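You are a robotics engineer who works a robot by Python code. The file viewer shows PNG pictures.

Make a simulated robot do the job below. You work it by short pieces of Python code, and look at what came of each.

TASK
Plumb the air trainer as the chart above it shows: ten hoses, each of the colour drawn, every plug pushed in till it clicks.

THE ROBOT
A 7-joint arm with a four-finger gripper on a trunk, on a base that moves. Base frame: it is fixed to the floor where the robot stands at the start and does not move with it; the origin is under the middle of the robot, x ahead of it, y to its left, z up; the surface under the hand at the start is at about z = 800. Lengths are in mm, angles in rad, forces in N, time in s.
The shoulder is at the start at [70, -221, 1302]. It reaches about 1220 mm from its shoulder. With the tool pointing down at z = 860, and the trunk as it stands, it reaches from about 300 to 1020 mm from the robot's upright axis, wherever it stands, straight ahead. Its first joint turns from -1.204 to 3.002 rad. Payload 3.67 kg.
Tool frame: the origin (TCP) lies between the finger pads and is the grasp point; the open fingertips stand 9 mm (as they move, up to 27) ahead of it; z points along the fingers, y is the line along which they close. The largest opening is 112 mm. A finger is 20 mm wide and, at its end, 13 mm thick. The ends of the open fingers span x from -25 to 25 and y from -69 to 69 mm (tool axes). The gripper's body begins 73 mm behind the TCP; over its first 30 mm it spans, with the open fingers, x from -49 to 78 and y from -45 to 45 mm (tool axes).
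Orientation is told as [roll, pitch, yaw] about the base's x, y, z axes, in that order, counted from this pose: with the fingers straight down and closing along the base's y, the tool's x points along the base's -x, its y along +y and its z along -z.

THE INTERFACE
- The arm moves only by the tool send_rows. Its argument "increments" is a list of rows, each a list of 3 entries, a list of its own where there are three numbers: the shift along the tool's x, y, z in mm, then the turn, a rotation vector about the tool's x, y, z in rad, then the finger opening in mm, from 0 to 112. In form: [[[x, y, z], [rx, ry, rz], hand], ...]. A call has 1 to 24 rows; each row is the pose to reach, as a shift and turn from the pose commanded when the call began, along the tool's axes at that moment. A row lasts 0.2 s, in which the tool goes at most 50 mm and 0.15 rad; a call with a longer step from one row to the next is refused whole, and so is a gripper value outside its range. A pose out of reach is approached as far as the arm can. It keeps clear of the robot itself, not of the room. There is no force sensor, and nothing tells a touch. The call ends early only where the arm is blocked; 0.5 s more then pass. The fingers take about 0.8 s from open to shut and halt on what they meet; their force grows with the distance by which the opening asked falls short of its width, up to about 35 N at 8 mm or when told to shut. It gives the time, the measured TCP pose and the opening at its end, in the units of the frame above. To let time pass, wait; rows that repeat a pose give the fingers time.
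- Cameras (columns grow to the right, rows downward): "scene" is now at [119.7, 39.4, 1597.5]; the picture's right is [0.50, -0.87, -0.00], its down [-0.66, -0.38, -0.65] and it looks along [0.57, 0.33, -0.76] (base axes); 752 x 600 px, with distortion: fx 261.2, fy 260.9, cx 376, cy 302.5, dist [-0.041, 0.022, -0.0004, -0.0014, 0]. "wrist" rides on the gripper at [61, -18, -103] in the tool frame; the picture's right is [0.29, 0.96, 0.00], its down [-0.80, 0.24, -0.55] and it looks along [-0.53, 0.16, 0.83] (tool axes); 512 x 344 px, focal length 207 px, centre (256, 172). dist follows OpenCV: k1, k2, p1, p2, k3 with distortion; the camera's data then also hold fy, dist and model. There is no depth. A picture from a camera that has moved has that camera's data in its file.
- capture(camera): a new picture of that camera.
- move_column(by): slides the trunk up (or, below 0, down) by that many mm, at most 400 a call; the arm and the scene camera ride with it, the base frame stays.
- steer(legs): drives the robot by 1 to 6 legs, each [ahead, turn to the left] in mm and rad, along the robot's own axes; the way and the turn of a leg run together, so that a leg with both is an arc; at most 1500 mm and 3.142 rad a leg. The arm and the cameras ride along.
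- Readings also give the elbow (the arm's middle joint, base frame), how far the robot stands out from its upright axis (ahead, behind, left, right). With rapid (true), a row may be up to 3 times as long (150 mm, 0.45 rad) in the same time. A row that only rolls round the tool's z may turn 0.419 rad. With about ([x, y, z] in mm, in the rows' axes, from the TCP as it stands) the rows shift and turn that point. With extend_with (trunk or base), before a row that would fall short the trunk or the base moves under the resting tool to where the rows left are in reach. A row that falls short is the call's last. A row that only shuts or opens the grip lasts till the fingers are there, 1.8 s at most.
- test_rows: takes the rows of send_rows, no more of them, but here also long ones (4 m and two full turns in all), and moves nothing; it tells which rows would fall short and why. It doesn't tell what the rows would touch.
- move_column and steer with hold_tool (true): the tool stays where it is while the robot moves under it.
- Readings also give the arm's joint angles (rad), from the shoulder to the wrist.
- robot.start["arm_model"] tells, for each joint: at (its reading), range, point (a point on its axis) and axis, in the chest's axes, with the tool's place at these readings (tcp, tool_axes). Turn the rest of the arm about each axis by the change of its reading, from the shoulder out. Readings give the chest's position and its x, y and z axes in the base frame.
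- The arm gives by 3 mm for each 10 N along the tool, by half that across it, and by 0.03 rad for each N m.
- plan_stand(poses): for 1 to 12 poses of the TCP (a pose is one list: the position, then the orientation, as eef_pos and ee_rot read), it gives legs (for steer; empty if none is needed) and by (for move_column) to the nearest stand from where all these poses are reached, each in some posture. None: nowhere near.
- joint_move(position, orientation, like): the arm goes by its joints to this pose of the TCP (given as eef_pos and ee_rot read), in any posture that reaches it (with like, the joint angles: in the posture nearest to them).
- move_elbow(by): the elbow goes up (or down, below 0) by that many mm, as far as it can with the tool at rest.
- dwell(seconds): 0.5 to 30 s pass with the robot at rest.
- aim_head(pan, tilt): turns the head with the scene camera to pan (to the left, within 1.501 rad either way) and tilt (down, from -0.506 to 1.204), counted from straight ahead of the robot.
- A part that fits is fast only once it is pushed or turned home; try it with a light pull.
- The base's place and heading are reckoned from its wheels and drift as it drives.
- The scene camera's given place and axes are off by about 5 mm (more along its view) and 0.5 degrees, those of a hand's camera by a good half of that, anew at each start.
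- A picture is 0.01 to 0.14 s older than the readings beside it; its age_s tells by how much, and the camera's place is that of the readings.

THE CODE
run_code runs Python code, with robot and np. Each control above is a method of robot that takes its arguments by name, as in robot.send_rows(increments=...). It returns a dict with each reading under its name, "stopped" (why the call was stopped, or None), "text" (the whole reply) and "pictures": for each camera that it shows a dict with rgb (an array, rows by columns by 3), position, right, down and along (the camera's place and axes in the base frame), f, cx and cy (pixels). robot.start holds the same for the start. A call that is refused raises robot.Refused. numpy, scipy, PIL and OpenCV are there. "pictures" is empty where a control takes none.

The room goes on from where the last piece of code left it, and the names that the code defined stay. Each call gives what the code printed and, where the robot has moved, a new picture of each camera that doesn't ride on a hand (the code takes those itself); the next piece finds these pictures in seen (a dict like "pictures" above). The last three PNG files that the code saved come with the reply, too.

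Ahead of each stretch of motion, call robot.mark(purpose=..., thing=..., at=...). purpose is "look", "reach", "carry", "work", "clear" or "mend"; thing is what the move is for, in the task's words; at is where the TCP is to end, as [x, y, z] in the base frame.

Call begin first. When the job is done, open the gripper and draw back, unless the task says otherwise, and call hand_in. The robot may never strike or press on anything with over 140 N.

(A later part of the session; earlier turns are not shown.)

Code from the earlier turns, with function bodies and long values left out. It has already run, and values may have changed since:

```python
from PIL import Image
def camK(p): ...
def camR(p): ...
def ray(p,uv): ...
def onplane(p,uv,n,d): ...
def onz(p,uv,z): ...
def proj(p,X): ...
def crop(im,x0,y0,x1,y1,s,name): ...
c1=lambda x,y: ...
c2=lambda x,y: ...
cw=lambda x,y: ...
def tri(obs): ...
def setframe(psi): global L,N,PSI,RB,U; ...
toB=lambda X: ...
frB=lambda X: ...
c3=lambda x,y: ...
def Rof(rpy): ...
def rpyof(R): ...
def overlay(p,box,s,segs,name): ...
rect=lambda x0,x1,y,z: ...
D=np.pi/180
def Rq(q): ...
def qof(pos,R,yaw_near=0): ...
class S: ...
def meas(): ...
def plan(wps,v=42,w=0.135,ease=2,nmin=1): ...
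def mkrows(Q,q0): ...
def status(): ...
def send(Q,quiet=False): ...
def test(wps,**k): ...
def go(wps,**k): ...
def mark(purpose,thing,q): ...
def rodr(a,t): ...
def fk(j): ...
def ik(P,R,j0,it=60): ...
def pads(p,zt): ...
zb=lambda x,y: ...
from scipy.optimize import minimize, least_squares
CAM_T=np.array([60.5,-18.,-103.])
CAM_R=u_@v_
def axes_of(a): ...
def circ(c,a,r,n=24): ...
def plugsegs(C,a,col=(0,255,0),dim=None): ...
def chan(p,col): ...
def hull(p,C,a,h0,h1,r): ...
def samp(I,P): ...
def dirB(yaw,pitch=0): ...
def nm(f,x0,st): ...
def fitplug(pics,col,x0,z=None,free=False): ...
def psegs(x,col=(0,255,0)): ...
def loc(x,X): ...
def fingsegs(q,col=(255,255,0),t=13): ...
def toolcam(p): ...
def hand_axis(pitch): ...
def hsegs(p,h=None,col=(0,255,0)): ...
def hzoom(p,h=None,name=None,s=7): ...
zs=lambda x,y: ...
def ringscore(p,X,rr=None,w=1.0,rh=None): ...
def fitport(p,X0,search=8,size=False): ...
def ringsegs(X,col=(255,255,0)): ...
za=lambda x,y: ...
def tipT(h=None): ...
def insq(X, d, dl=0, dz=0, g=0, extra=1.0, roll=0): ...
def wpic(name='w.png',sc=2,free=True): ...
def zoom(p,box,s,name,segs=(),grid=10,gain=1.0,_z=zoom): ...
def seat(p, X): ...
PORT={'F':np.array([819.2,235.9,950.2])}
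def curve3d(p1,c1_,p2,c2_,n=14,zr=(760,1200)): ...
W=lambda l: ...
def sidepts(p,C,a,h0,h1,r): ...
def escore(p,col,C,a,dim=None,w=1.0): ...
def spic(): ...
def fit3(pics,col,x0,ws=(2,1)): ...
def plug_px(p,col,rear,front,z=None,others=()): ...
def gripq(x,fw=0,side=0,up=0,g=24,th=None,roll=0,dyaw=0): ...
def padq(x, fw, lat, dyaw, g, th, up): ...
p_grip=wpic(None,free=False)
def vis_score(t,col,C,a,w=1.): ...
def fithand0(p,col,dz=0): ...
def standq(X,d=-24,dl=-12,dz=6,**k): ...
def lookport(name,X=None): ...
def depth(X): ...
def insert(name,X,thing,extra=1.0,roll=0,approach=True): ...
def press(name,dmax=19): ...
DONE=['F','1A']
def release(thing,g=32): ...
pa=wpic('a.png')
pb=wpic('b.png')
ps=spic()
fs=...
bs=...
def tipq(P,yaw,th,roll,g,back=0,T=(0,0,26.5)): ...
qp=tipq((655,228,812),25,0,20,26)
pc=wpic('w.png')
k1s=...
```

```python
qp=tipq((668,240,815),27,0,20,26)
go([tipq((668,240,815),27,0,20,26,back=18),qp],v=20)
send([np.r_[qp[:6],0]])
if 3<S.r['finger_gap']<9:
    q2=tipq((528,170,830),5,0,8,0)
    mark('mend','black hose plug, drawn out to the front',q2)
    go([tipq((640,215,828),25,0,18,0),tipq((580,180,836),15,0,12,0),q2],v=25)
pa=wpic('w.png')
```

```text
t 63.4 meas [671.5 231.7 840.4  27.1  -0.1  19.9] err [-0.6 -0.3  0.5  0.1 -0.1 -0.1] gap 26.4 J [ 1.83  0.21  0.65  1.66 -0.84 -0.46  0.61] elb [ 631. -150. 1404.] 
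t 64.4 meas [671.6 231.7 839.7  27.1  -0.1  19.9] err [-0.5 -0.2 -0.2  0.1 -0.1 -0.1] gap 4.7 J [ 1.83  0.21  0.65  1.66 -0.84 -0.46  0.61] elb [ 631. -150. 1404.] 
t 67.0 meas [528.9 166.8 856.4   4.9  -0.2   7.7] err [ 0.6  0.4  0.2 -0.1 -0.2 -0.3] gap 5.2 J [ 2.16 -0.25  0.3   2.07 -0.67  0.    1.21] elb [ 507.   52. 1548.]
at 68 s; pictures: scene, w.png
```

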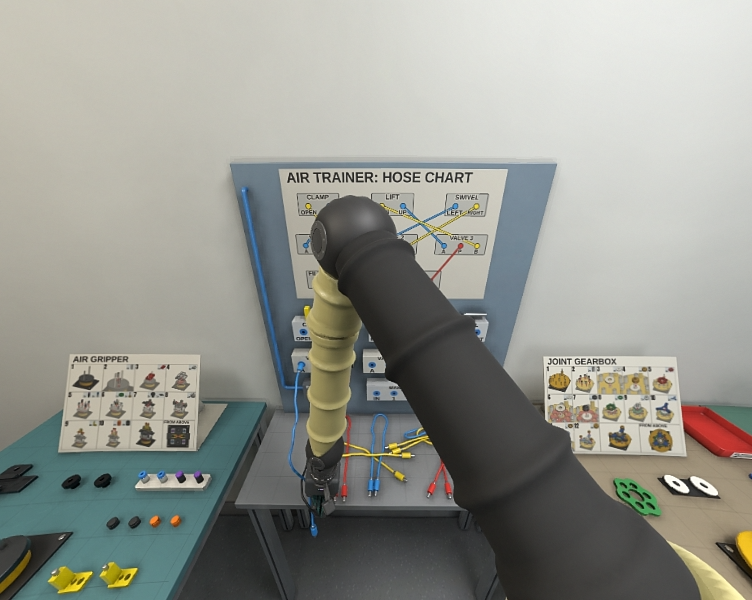

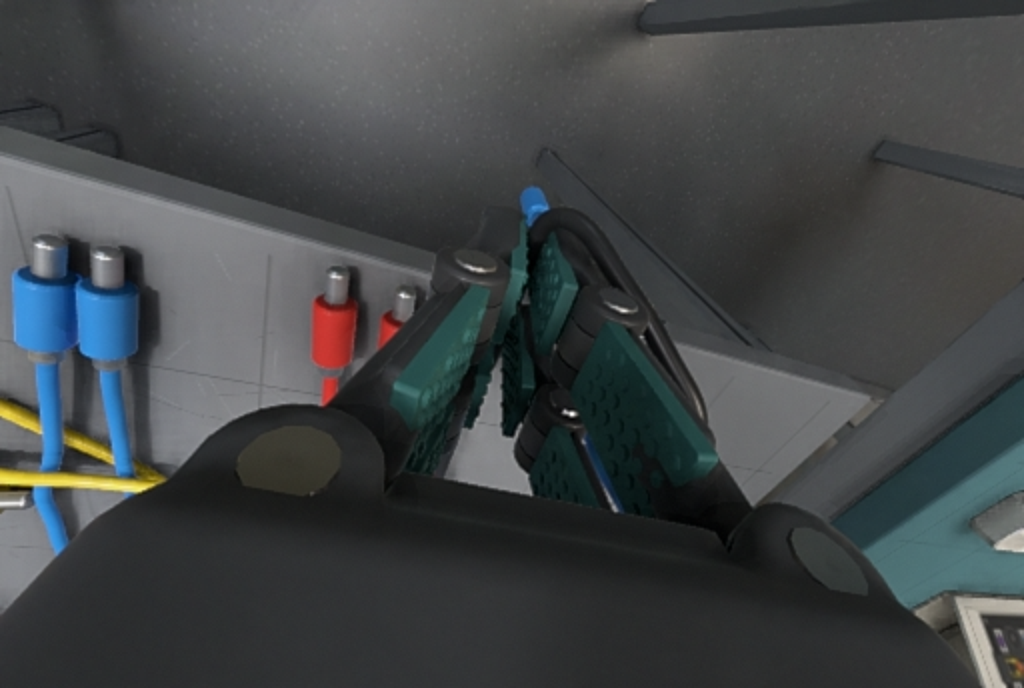

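```python
mark('reach','black hose plug',(630,190,830))
send([np.r_[S.q,28]],quiet=True)
go([(535,165,890,5,2,6,30),(590,160,935,10,5,3,30)],v=30)
pa=wpic('w.png');ps=spic()
zoom(ps,(265,400,365,550),6,'a.png',gain=1.3);
```

```text
t 70.4 meas [589.7 161.1 935.4   9.9   5.    3. ] err [-0.3  1.1  0.4 -0.1 -0.   0. ] gap 30.1 J [ 2.29 -0.19  0.34  2.05 -0.76 -0.18  1.19] elb [ 488.   12. 1611.]
at 72 s; pictures: scene, w.png, a.png
```

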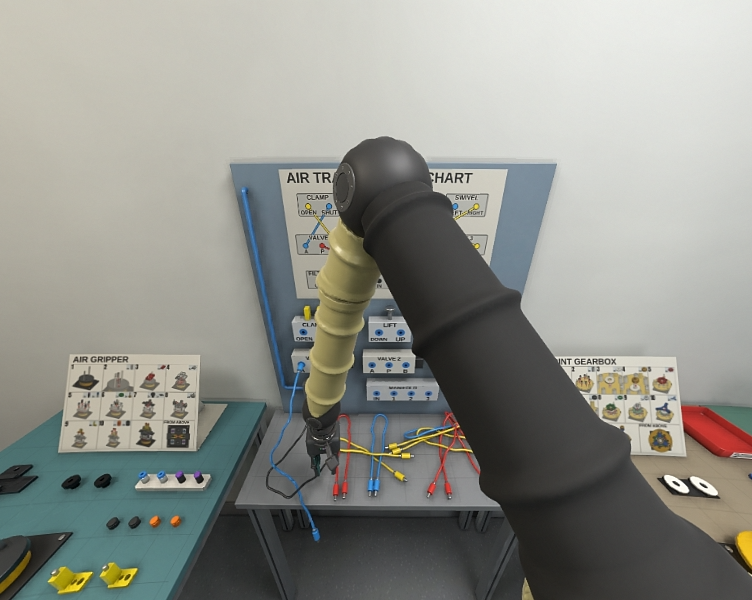

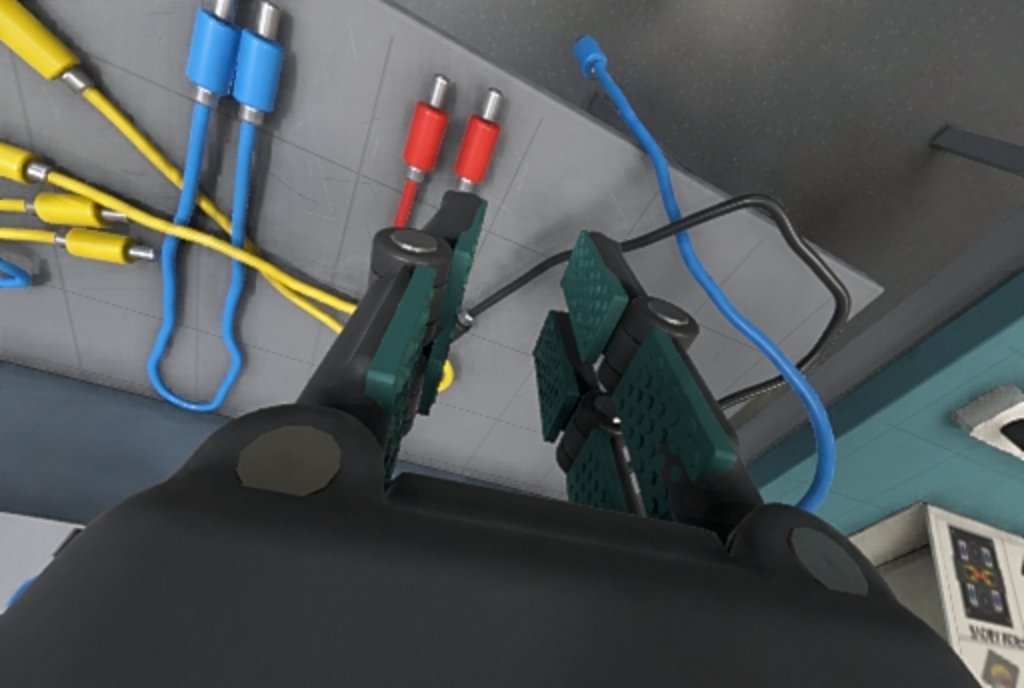

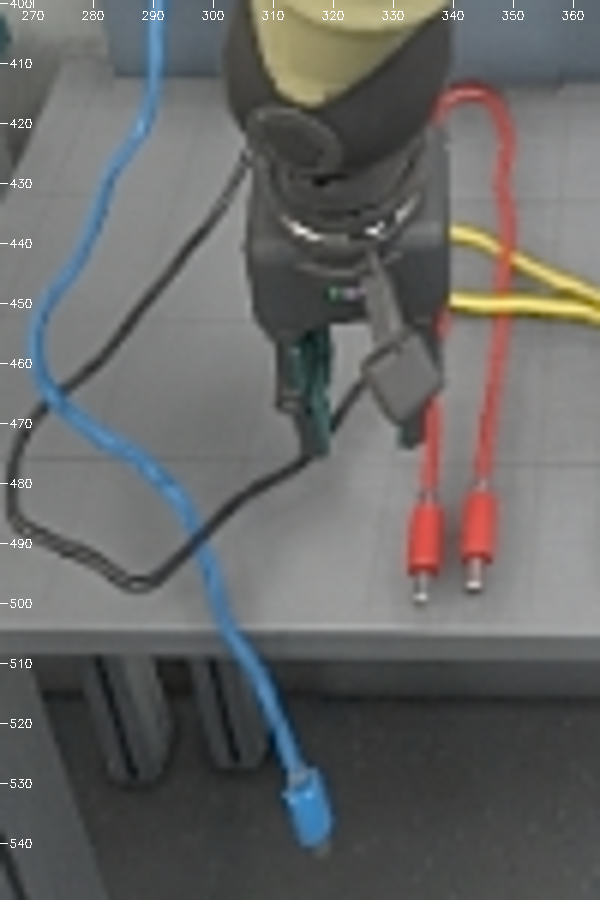

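```python
a=toB(onz(pa,cw(466,320),808));b=toB(onz(pa,cw(500,295),812));print(a,b)
yw=np.arctan2(*(a-b)[[1,0]])/D;c=a+18*np.array([np.cos(yw*D),np.sin(yw*D),0]);x=np.r_[c,yw,0];print(x)
go([gripq(x,side=-6,up=60,g=28)],v=30)
pb=wpic('w.png')
```

```text
[680.919 175.406 808.   ] [651.252 186.231 812.   ]
[697.829 169.236 808.    -20.045   0.   ]
t 74.4 meas [670.1 172.2 888.9 -20.1   6.9  -0.1] err [ 0.5 -0.9 -0.4 -0.  -0.1 -0.1] gap 27.8 J [ 2.17 -0.28  0.23  1.82 -0.5  -0.29  1.44] elb [ 503.   60. 1552.]
at 74 s; pictures: scene, w.png
```

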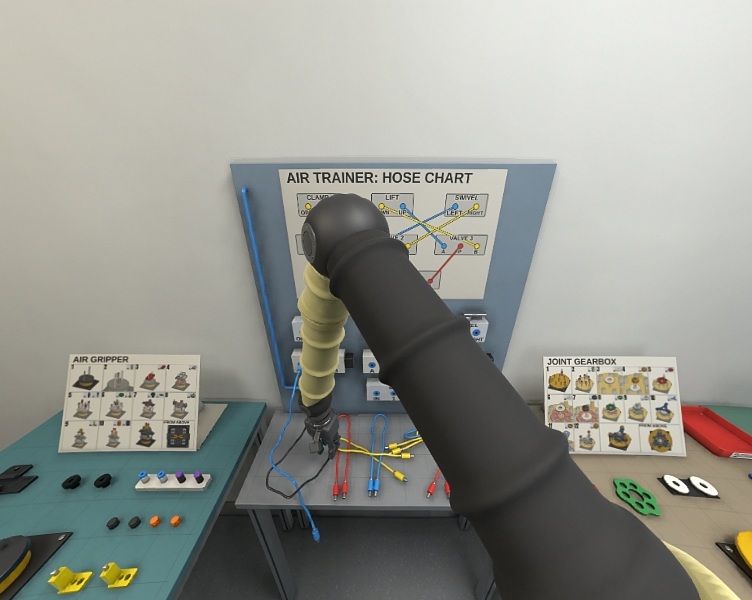

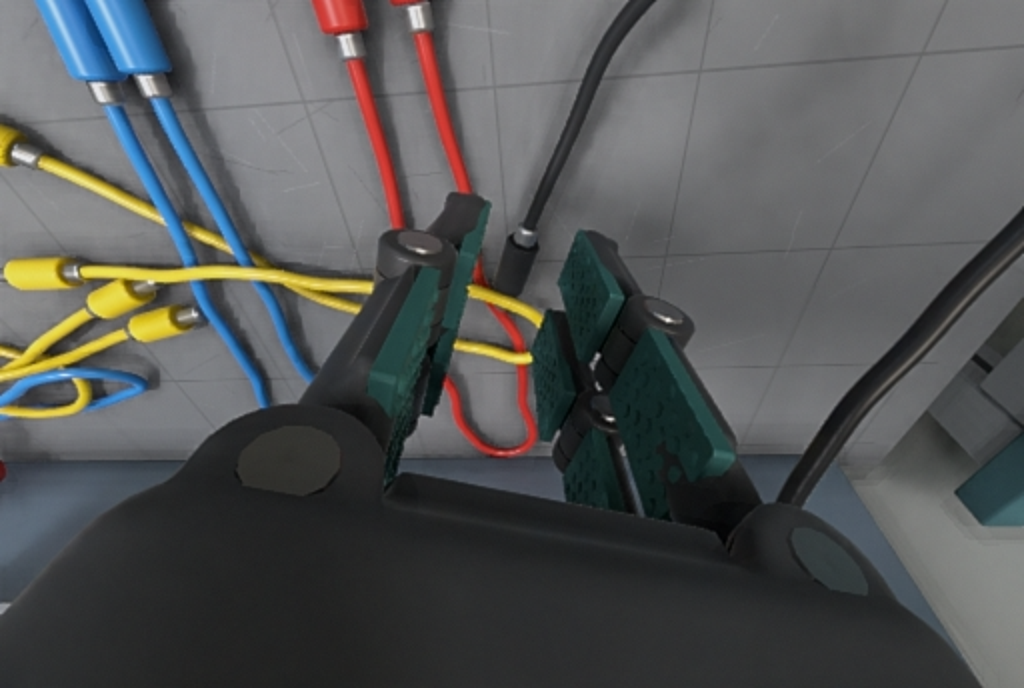

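```python
x=plug_px(pb,'k',(261,122),(254,142))
zoom(pb,(200,40,320,190),7,'a.png',psegs(x)+fingsegs(gripq(x,g=21)),gain=1.5);
```

```text
plug [693.6 169.8 808.  -21.5   0. ] score 30.2
at 74 s; pictures: a.png
```

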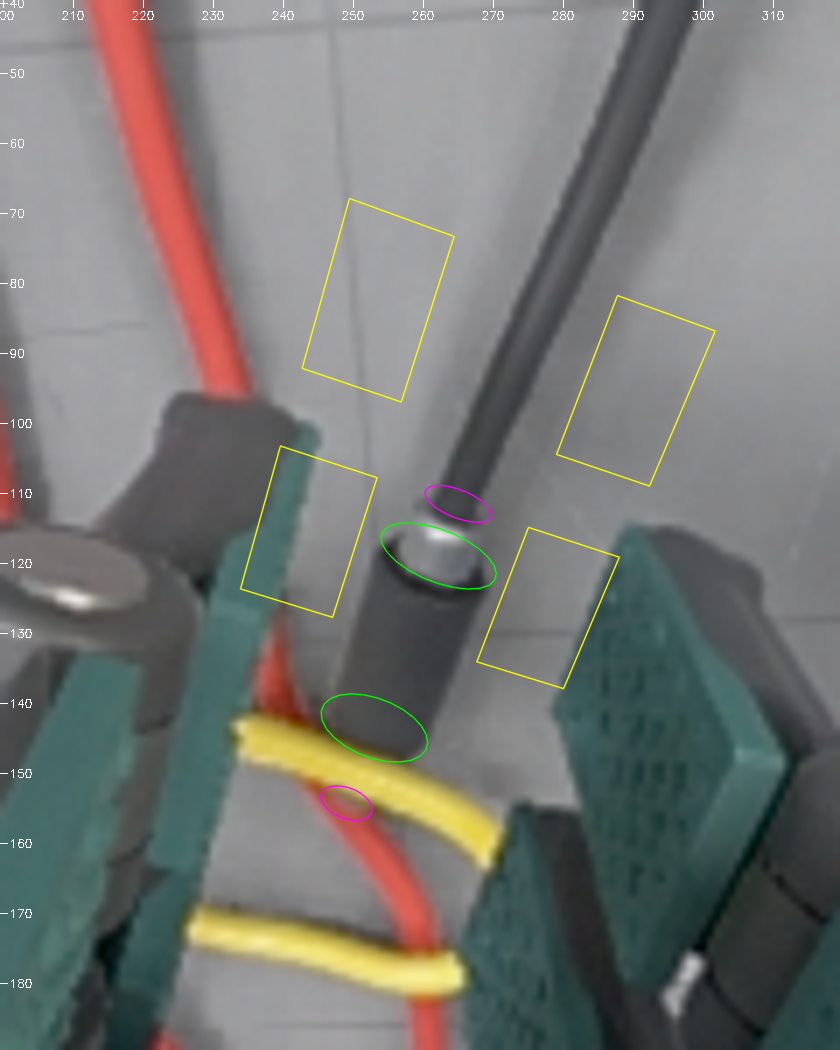

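```python
def descend(x,col,g=24,fw=0,side=0,pics=(),via=25):
    q=gripq(x,g=g,up=-.7,fw=fw,side=side)
    Q=list(plan([gripq(x,g=g,up=via,fw=fw,side=side),gripq(x,g=g,up=1.5,fw=fw,side=side)],v=25,ease=1))+[q]
    send(Q)
    p=wpic(None,free=False);x2=fitplug([p],col,x[[0,1,3]]);x3=fit3([p]+list(pics),col,x2,ws=(1,)) if pics else None
    t=p['R'].T@(frB(x2[:3])-p['tcp']);print('in tool',t.round(1),'dyaw',round(x2[3]-p['q'][3],1))
    S.open=zoom(p,(205,125,300,225),7,None,psegs(x2),gain=1.3);Image.fromarray(S.open).save('a.png');return x2,t
def shut(col,dz=0.):
    global p_grip
    send([np.r_[S.q,0]]);p_grip=wpic(None,free=False);fithand0(p_grip,col,dz)
    Image.fromarray(np.hstack([S.open,zoom(toolcam(p_grip),(205,125,300,225),7,None,hsegs(p_grip),gain=1.3)])).save('a.png')
x2,t=descend(x,'k',g=22,pics=[pb])
if abs(t[0]+24.5)<2.5 and abs(t[1])<3: shut('k')
```

```text
t 75.7 meas [666.9 180.8 829.9 -21.7   6.8  -0.2] err [-0.9  0.8  1.3 -0.1 -0.2 -0.2] gap 22.0 J [ 2.07 -0.34  0.18  1.76 -0.47 -0.24  1.47] elb [ 514.   89. 1502.] 
plug [693.6 170.5 808.  -20.2   0. ] score 16.7
plug3 [694.3 170.1 809.  -19.7   6. ] 23.8
in tool [-26.    0.9  25.3] dyaw 1.4
t 76.2 meas [666.9 180.9 829.7 -21.7   6.8  -0.2] err [-0.9  0.9  1.1 -0.1 -0.2 -0.2] gap 16.2 J [ 2.07 -0.34  0.18  1.76 -0.47 -0.24  1.47] elb [ 514.   89. 1502.] 
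in hand [-25.6  -1.5  24.5   6.8] 23.1
at 76 s; pictures: scene, a.png
```

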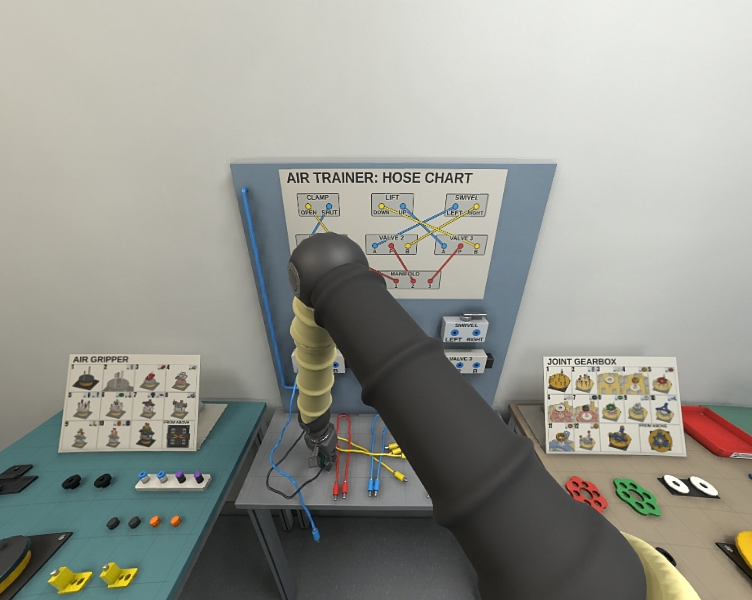

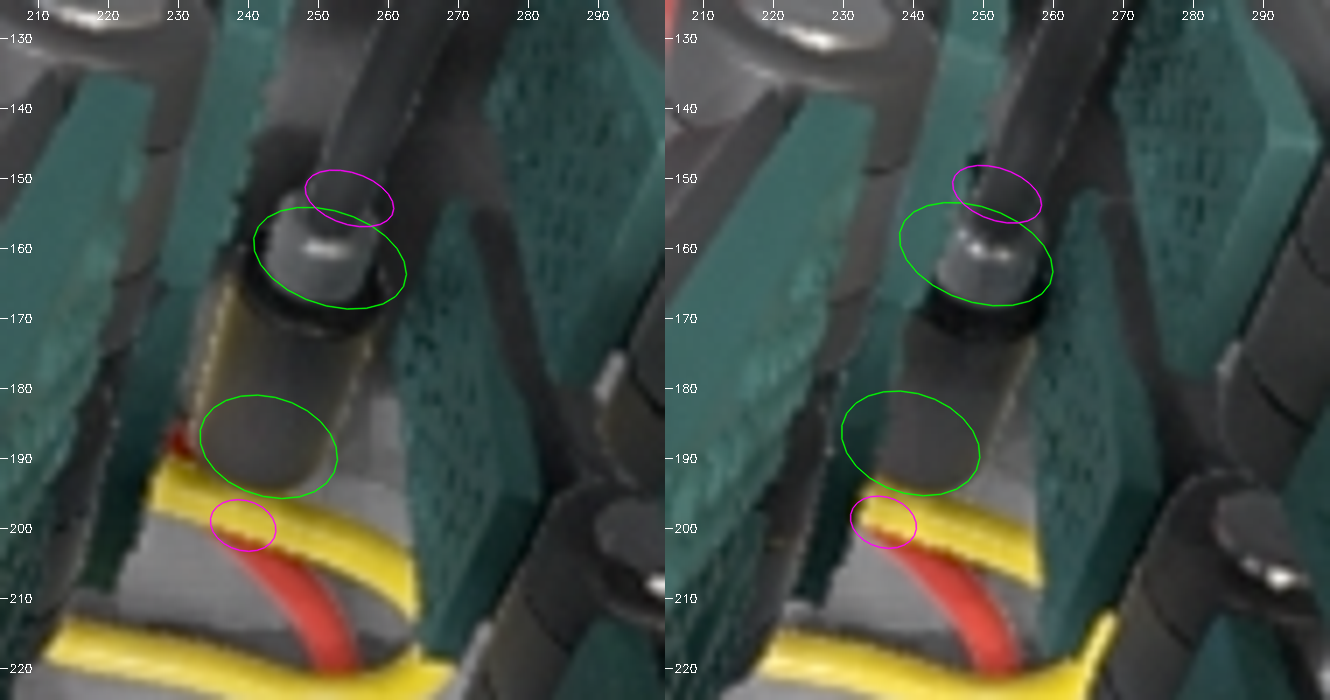

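```python
q0=np.r_[S.q,0];X=PORT['IN']
mark('carry','black hose plug to MANIFOLD IN',insq(X,0))
wp=[q0+[-18,7,6,0,0,0,0],q0+[-20,-5,55,3,2,0,0],(690,70,975,-5,14,0,0),(712,14,985,0,18,0,0)]
test(wp);go(wp,v=35)
pa=wpic('w.png')
Image.fromarray(np.hstack([zoom(p,(220,140,280,215),11,None,gain=1.6) for p in (p_grip,pa)])).save('a.png')
```

```text
9 rows; every row is in reach
t 78.9 meas [712.3  15.5 983.9  -0.1  17.9  -0.1] err [ 0.3  1.5 -1.1 -0.1 -0.1 -0.1] gap 15.6 J [ 2.37 -0.21  0.02  2.08 -0.81  0.    1.24] elb [ 466.    6. 1642.]
at 80 s; pictures: scene, w.png, a.png
```

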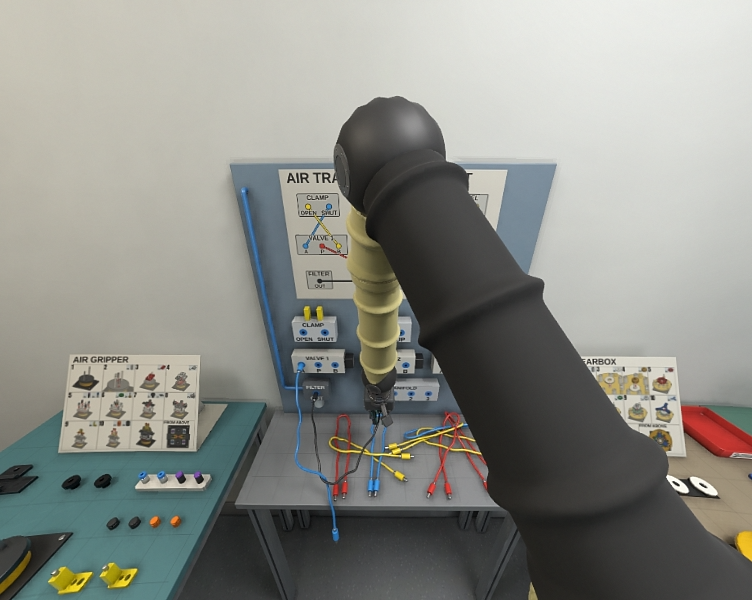

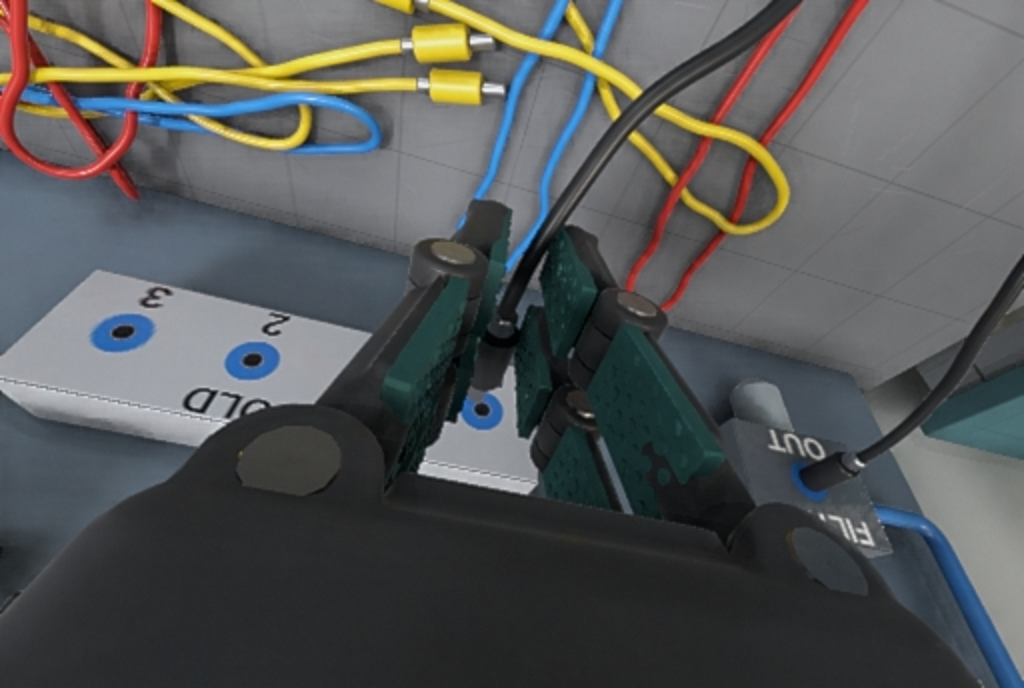

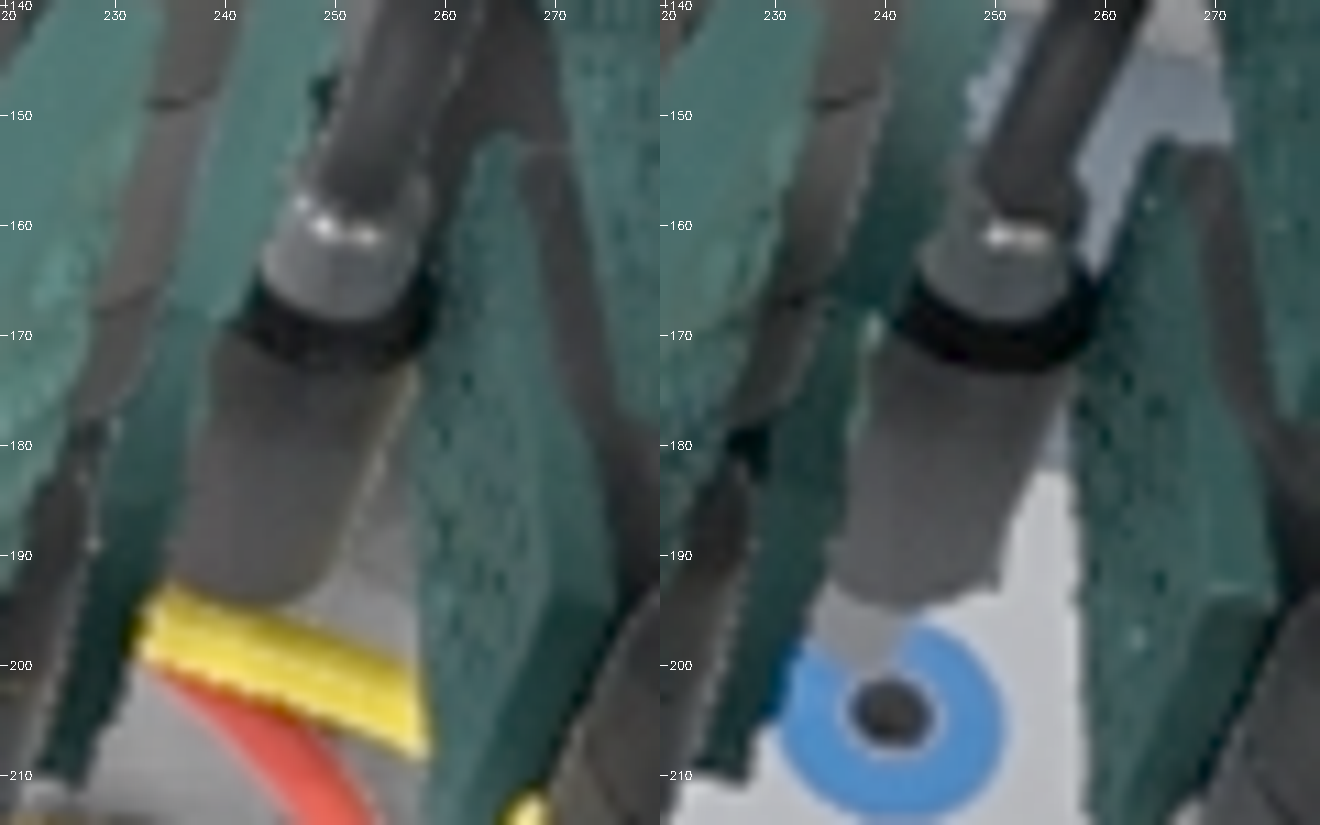

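```python
TC=toolcam(pa)
def feats(h,dims=(-21.3,-13.4,14.,27.6,5.0)):
    a=hand_axis(h[3]);C=h[:3]
    return np.array([proj(TC,circ(C+a*hh,a,r,72))[:,1].max() for hh,r in((dims[0],dims[4]),(dims[1],dims[4]),(dims[1],8),(dims[2],8),(dims[3],3.8))])
def htable(x,pitch,th,y=-.7):
    dn=pitch-th; cz=8*np.cos(dn*D)+14*abs(np.sin(dn*D))
    return np.array([x,y,26.5+(25-x)*np.tan(th*D)-cz/np.cos(th*D),pitch])
for nm_,f,th in [('blue',[153.5,162.3,166.3,193.3,200.3],6.7),('k2',[156,164.5,168.5,194.3,202.3],6.2),('k1',[160.5,168.8,173.6,194.8,200.7],6.8)]:
    r=least_squares(lambda y:feats(htable(y[0],y[1],th))-f,[-25,th+3]);print(nm_,htable(*r.x,th).round(1),r.fun.round(1))
h=htable(*r.x,th);S.hand=h;print('tip',tipT())
for k in('IN','M2','M3'):
    X2,u,v=fitport(pa,PORT[k],search=6);print(k,PORT[k].round(1),X2.round(1),toB(onz(pa,u,950.2)).round(1),round(v))
hzoom(pa,name='a.png',s=10);
```

```text
blue [-22.5  -0.7  23.9   6.3] [ 0.2  0.5 -0.6 -0.3  0.1]
k2 [-24.1  -0.7  23.7   6.5] [-0.   0.5 -0.6  0.5 -0.3]
k1 [-24.9  -0.7  22.7  14. ] [ 0.6  0.2 -1.2  0.6 -0.3]
tip [-52.091  -0.7    29.47 ]
IN [820.3  24.5 950.2] [820.3  25.1 950.7] [821.1  25.2 950.2] 85
M2 [820.9 -95.5 950.2] [820.9 -93.6 950.8] [821.9 -94.1 950.2] 106
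M3 [ 821.2 -155.5  950.2] [ 821.2 -152.4  950.9] [ 822.4 -153.3  950.2] 101
at 80 s; pictures: a.png
```

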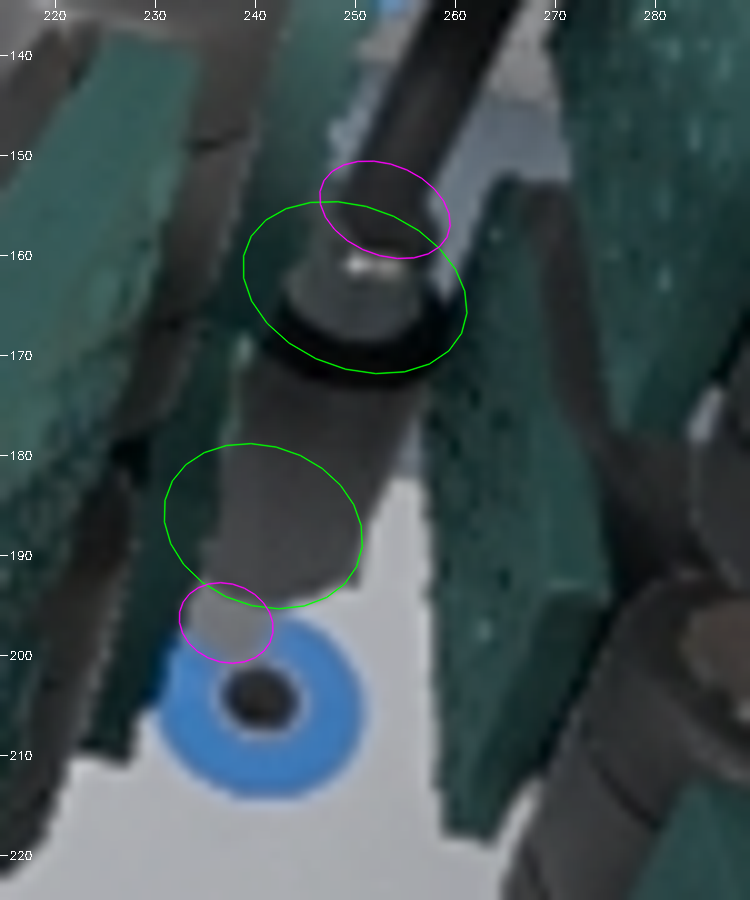

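```python
X=np.array([820.7,25.0,950.4])
go([insq(X,-16,extra=.7)],v=20,ease=1)
insert('IN',X,'black hose plug into MANIFOLD IN',extra=.7)
```

```text
t 84.2 meas [746.8  26.4 965.4   0.1  14.6   0.3] err [-0.   1.  -0.3 -0.2 -0.2  0.3] gap 15.6 J [ 2.3  -0.07  0.09  1.96 -0.83 -0.15  1.18] elb [ 511.  -58. 1619.] 
entry: tip at [ 2.6  0.6 -0.2]
pressed: tip at [11.8  0.  -0.5] seat (np.float64(13.1), np.float64(39.5)) tilt err -0.7
pulled to 8.0 : tip at [12.1 -0.   0.7] seat (np.float64(12.2), np.float64(39.7))
HOLDS port est [820.1  25.  950.5]
at 89 s; pictures: scene, a.png
```

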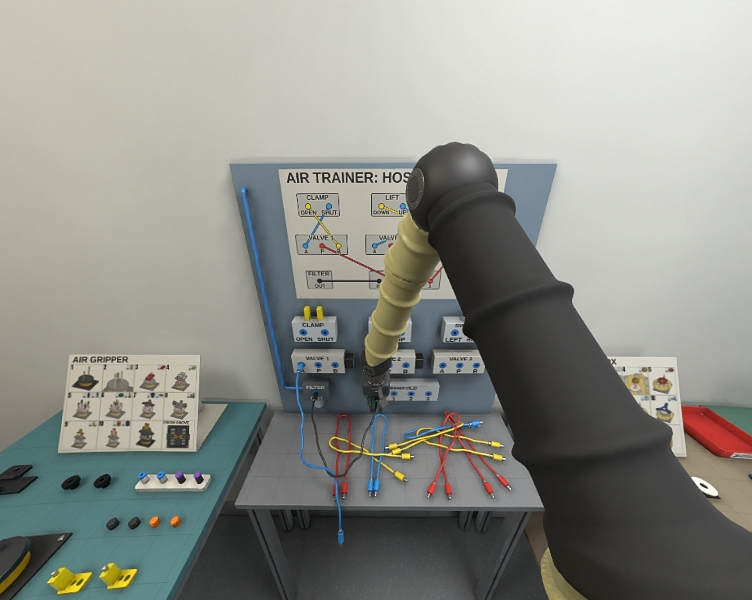

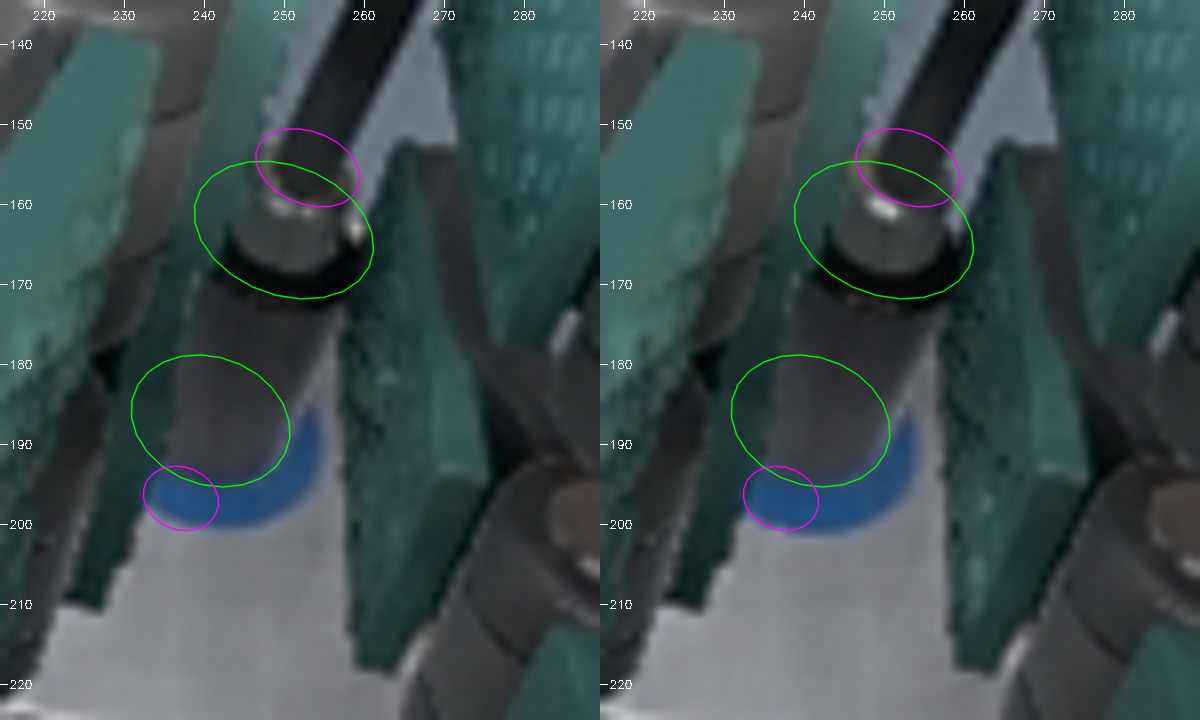

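```python
PORT['IN']=np.array([820.3,25.,950.4]);DONE.append('IN')
PORT['M1']=np.array([821.,-34.7,950.4]);PORT['M2']=np.array([821.5,-94.4,950.4]);PORT['M3']=np.array([822.,-154.,950.4])
ps=spic()
zoom(ps,(285,380,445,555),6,'a.png',gain=1.3)
zoom(pa,(0,0,256,130),5,'b.png',gain=1.3);zoom(S.pics[1],(0,0,320,250),4,'c.png',gain=1.3);
```

```text
at 89 s; pictures: a.png, b.png, c.png
```

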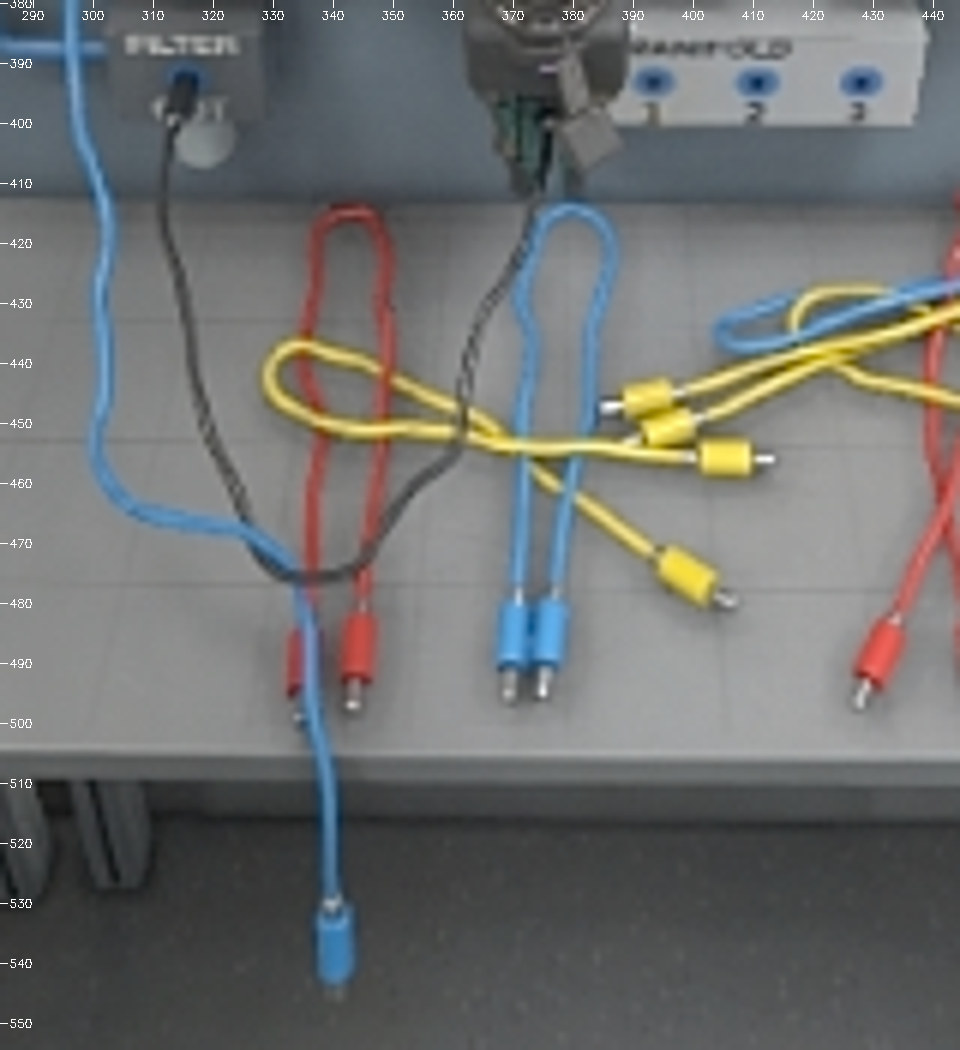

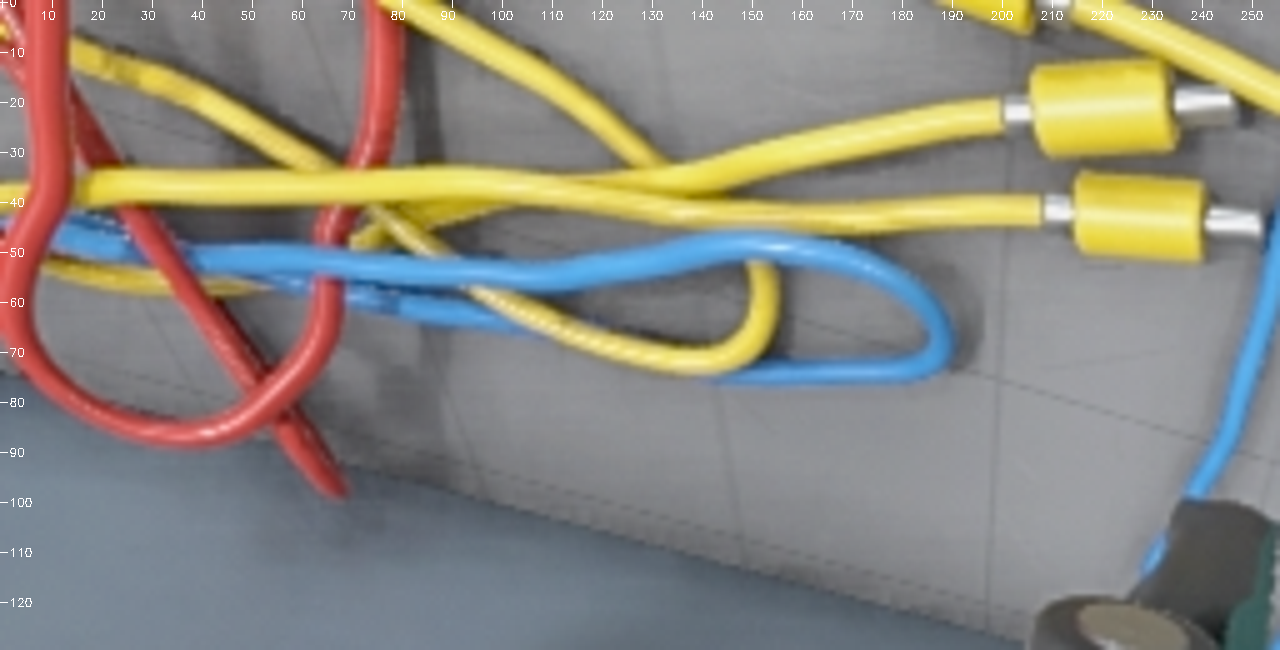

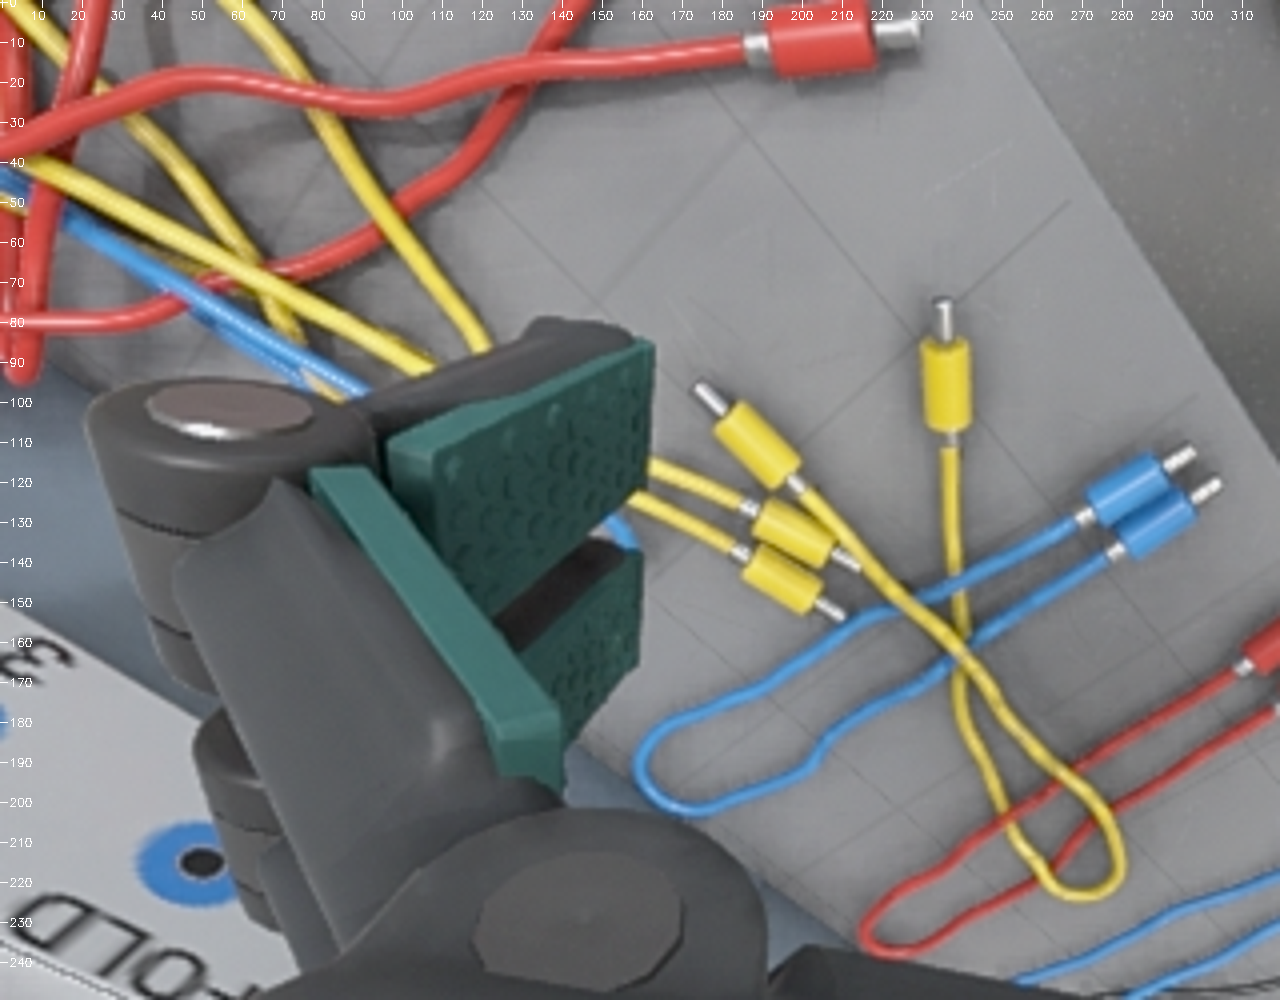

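```python
q=release('black hose plug at MANIFOLD IN')
mark('reach','blue hose, free plug',(480,125,790))
wp=[q+[-10,0,20,0,0,0,0],(720,15,1030,15,10,0,32),(580,20,1010,70,0,0,32),(490,40,930,110,-10,0,32)]
test(wp);go(wp)
pa=wpic('w.png');ps=spic()
zoom(ps,(300,450,380,560),8,'a.png',gain=1.3);
```

```text
17 rows; every row is in reach
t 94.1 meas [489.6  40.6 929.9 109.9 -10.2   0.1] err [-0.4  0.6 -0.1 -0.1 -0.2  0.1] gap 31.4 J [ 2.25  0.01  0.44  2.31 -1.53 -0.52  0.16] elb [ 534.  -79. 1602.]
at 94 s; pictures: scene, w.png, a.png
```

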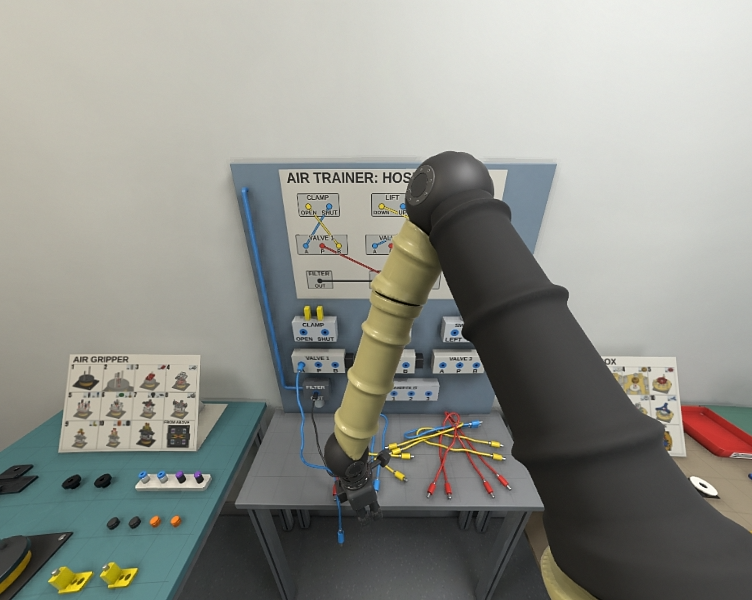

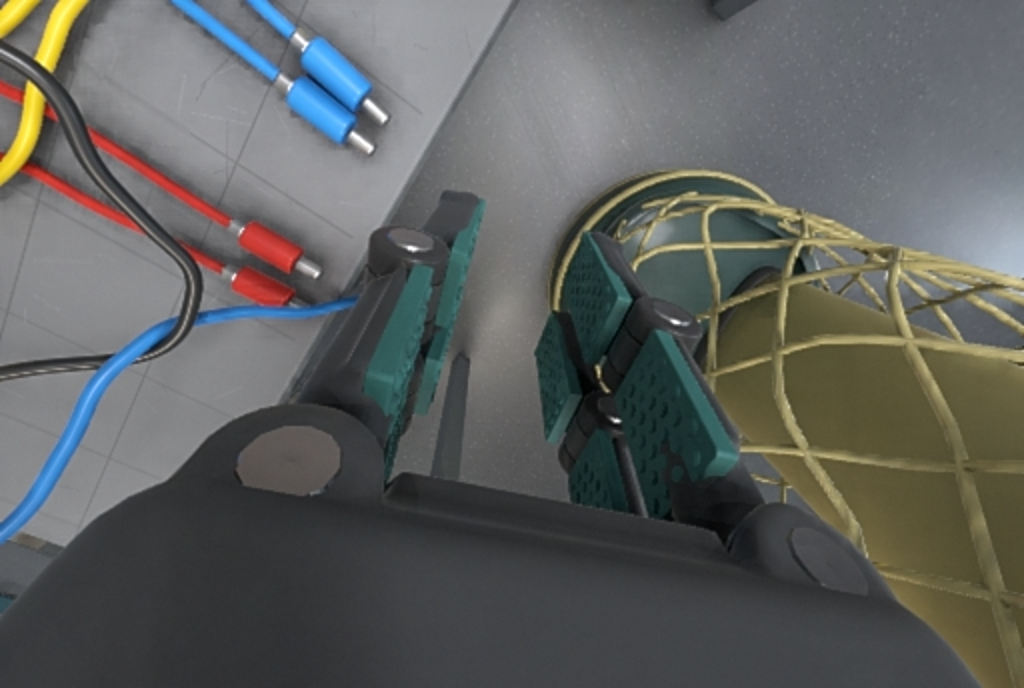

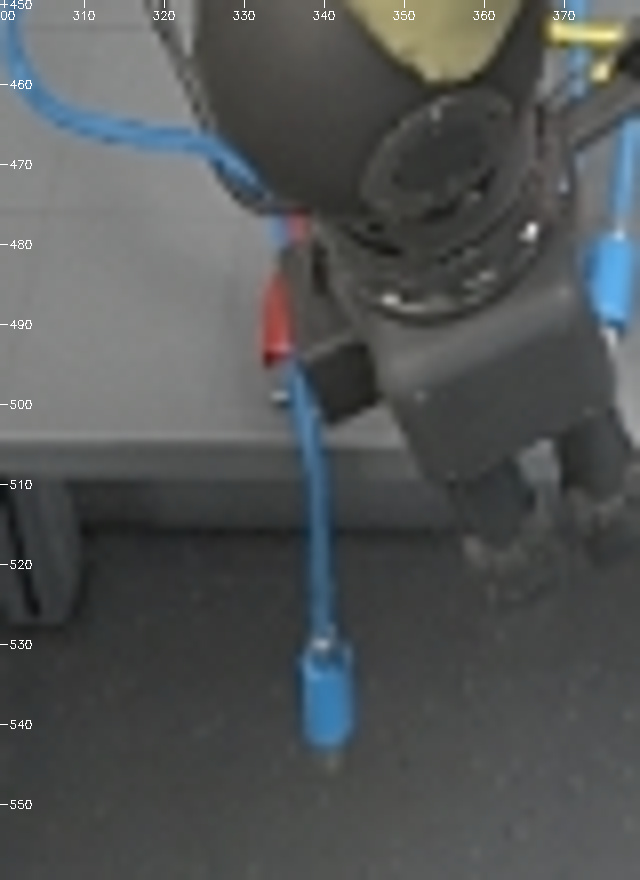

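```python
cands=[onz(ps,(340.3,536.5),z) for z in(750,770,790)]
for c in cands: print(toB(c).round(),proj(pa,c).round())
def vcam(q):
    R=Rq(q);t=dict(TC);t['position']=frB(q[:3])+R@CAM_T;t['right'],t['down'],t['along']=(R@CAM_R).T;return t
q1=(500,75,885,150,-18,0,34);print(proj(vcam(q1),np.array(cands)).round())
test([q1,(490,120,800,180,-30,0,34)])
go([q1])
pb=wpic('w.png')
```

```text
[499. 118. 750.] [214. 155.]
[491. 115. 770.] [218. 162.]
[483. 113. 790.] [222. 170.]
[[212. 147.]
 [214. 156.]
 [217. 167.]]
12 rows; every row is in reach
t 96.2 meas [499.3  75.  886.2 149.8 -17.9   0.2] err [-0.7 -0.   1.2 -0.2  0.1  0.2] gap 33.5 J [ 2.17 -0.18  0.43  2.28 -1.93 -0.58 -0.02] elb [ 517.   19. 1561.]
at 96 s; pictures: scene, w.png
```

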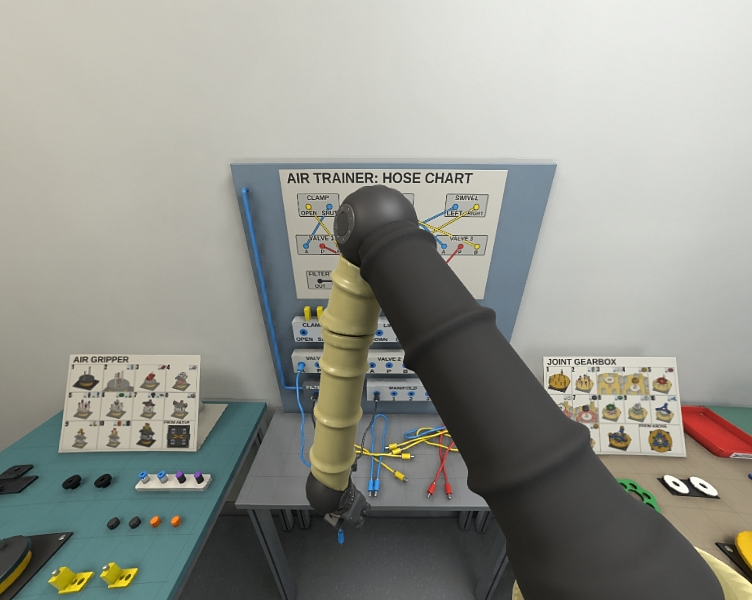

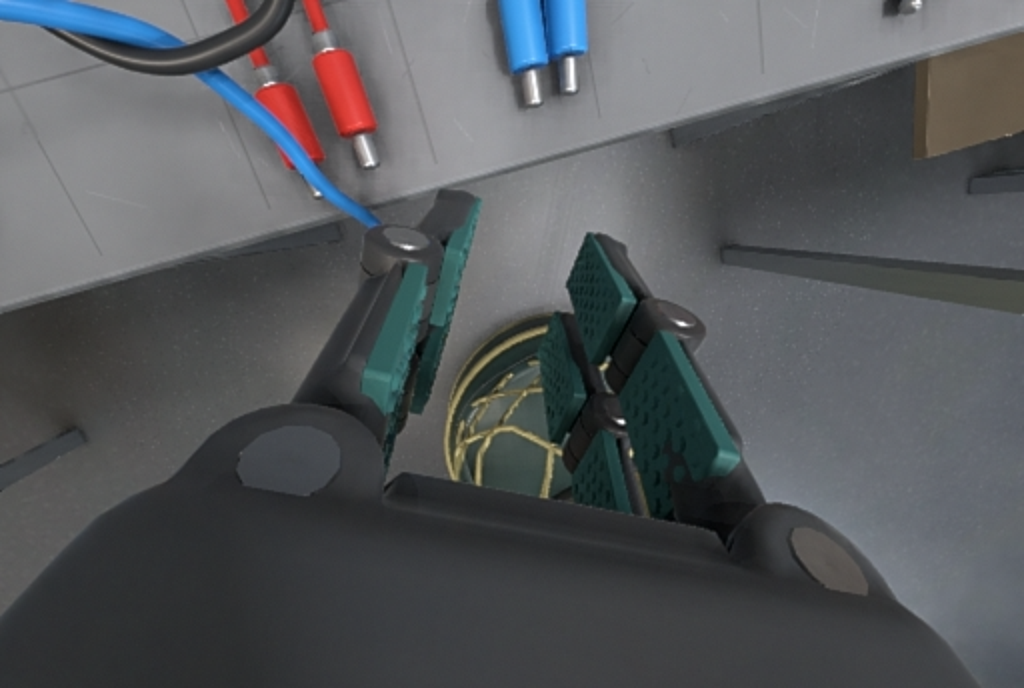

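```python
q2=tipq((492,116,768),178,-30,0,34,back=55,T=(-20,3,24))
print(q2,proj(vcam(q2),np.array(cands)).round())
go([q2],v=30)
pc=wpic('w.png');ps2=spic()
zoom(pc,(210,80,310,200),7,'a.png',gain=1.3);
```

```text
[469.939 119.772 846.416 178.    -30.      0.     34.   ] [[250. 134.]
 [253. 140.]
 [257. 149.]]
t 97.8 meas [469.4 120.8 847.4 177.7 -30.    0.1] err [-0.5  1.   1.  -0.3  0.   0.1] gap 33.5 J [ 1.95 -0.17  0.54  2.3  -2.3  -1.04 -0.15] elb [ 565.   29. 1462.]
at 98 s; pictures: scene, w.png, a.png
```

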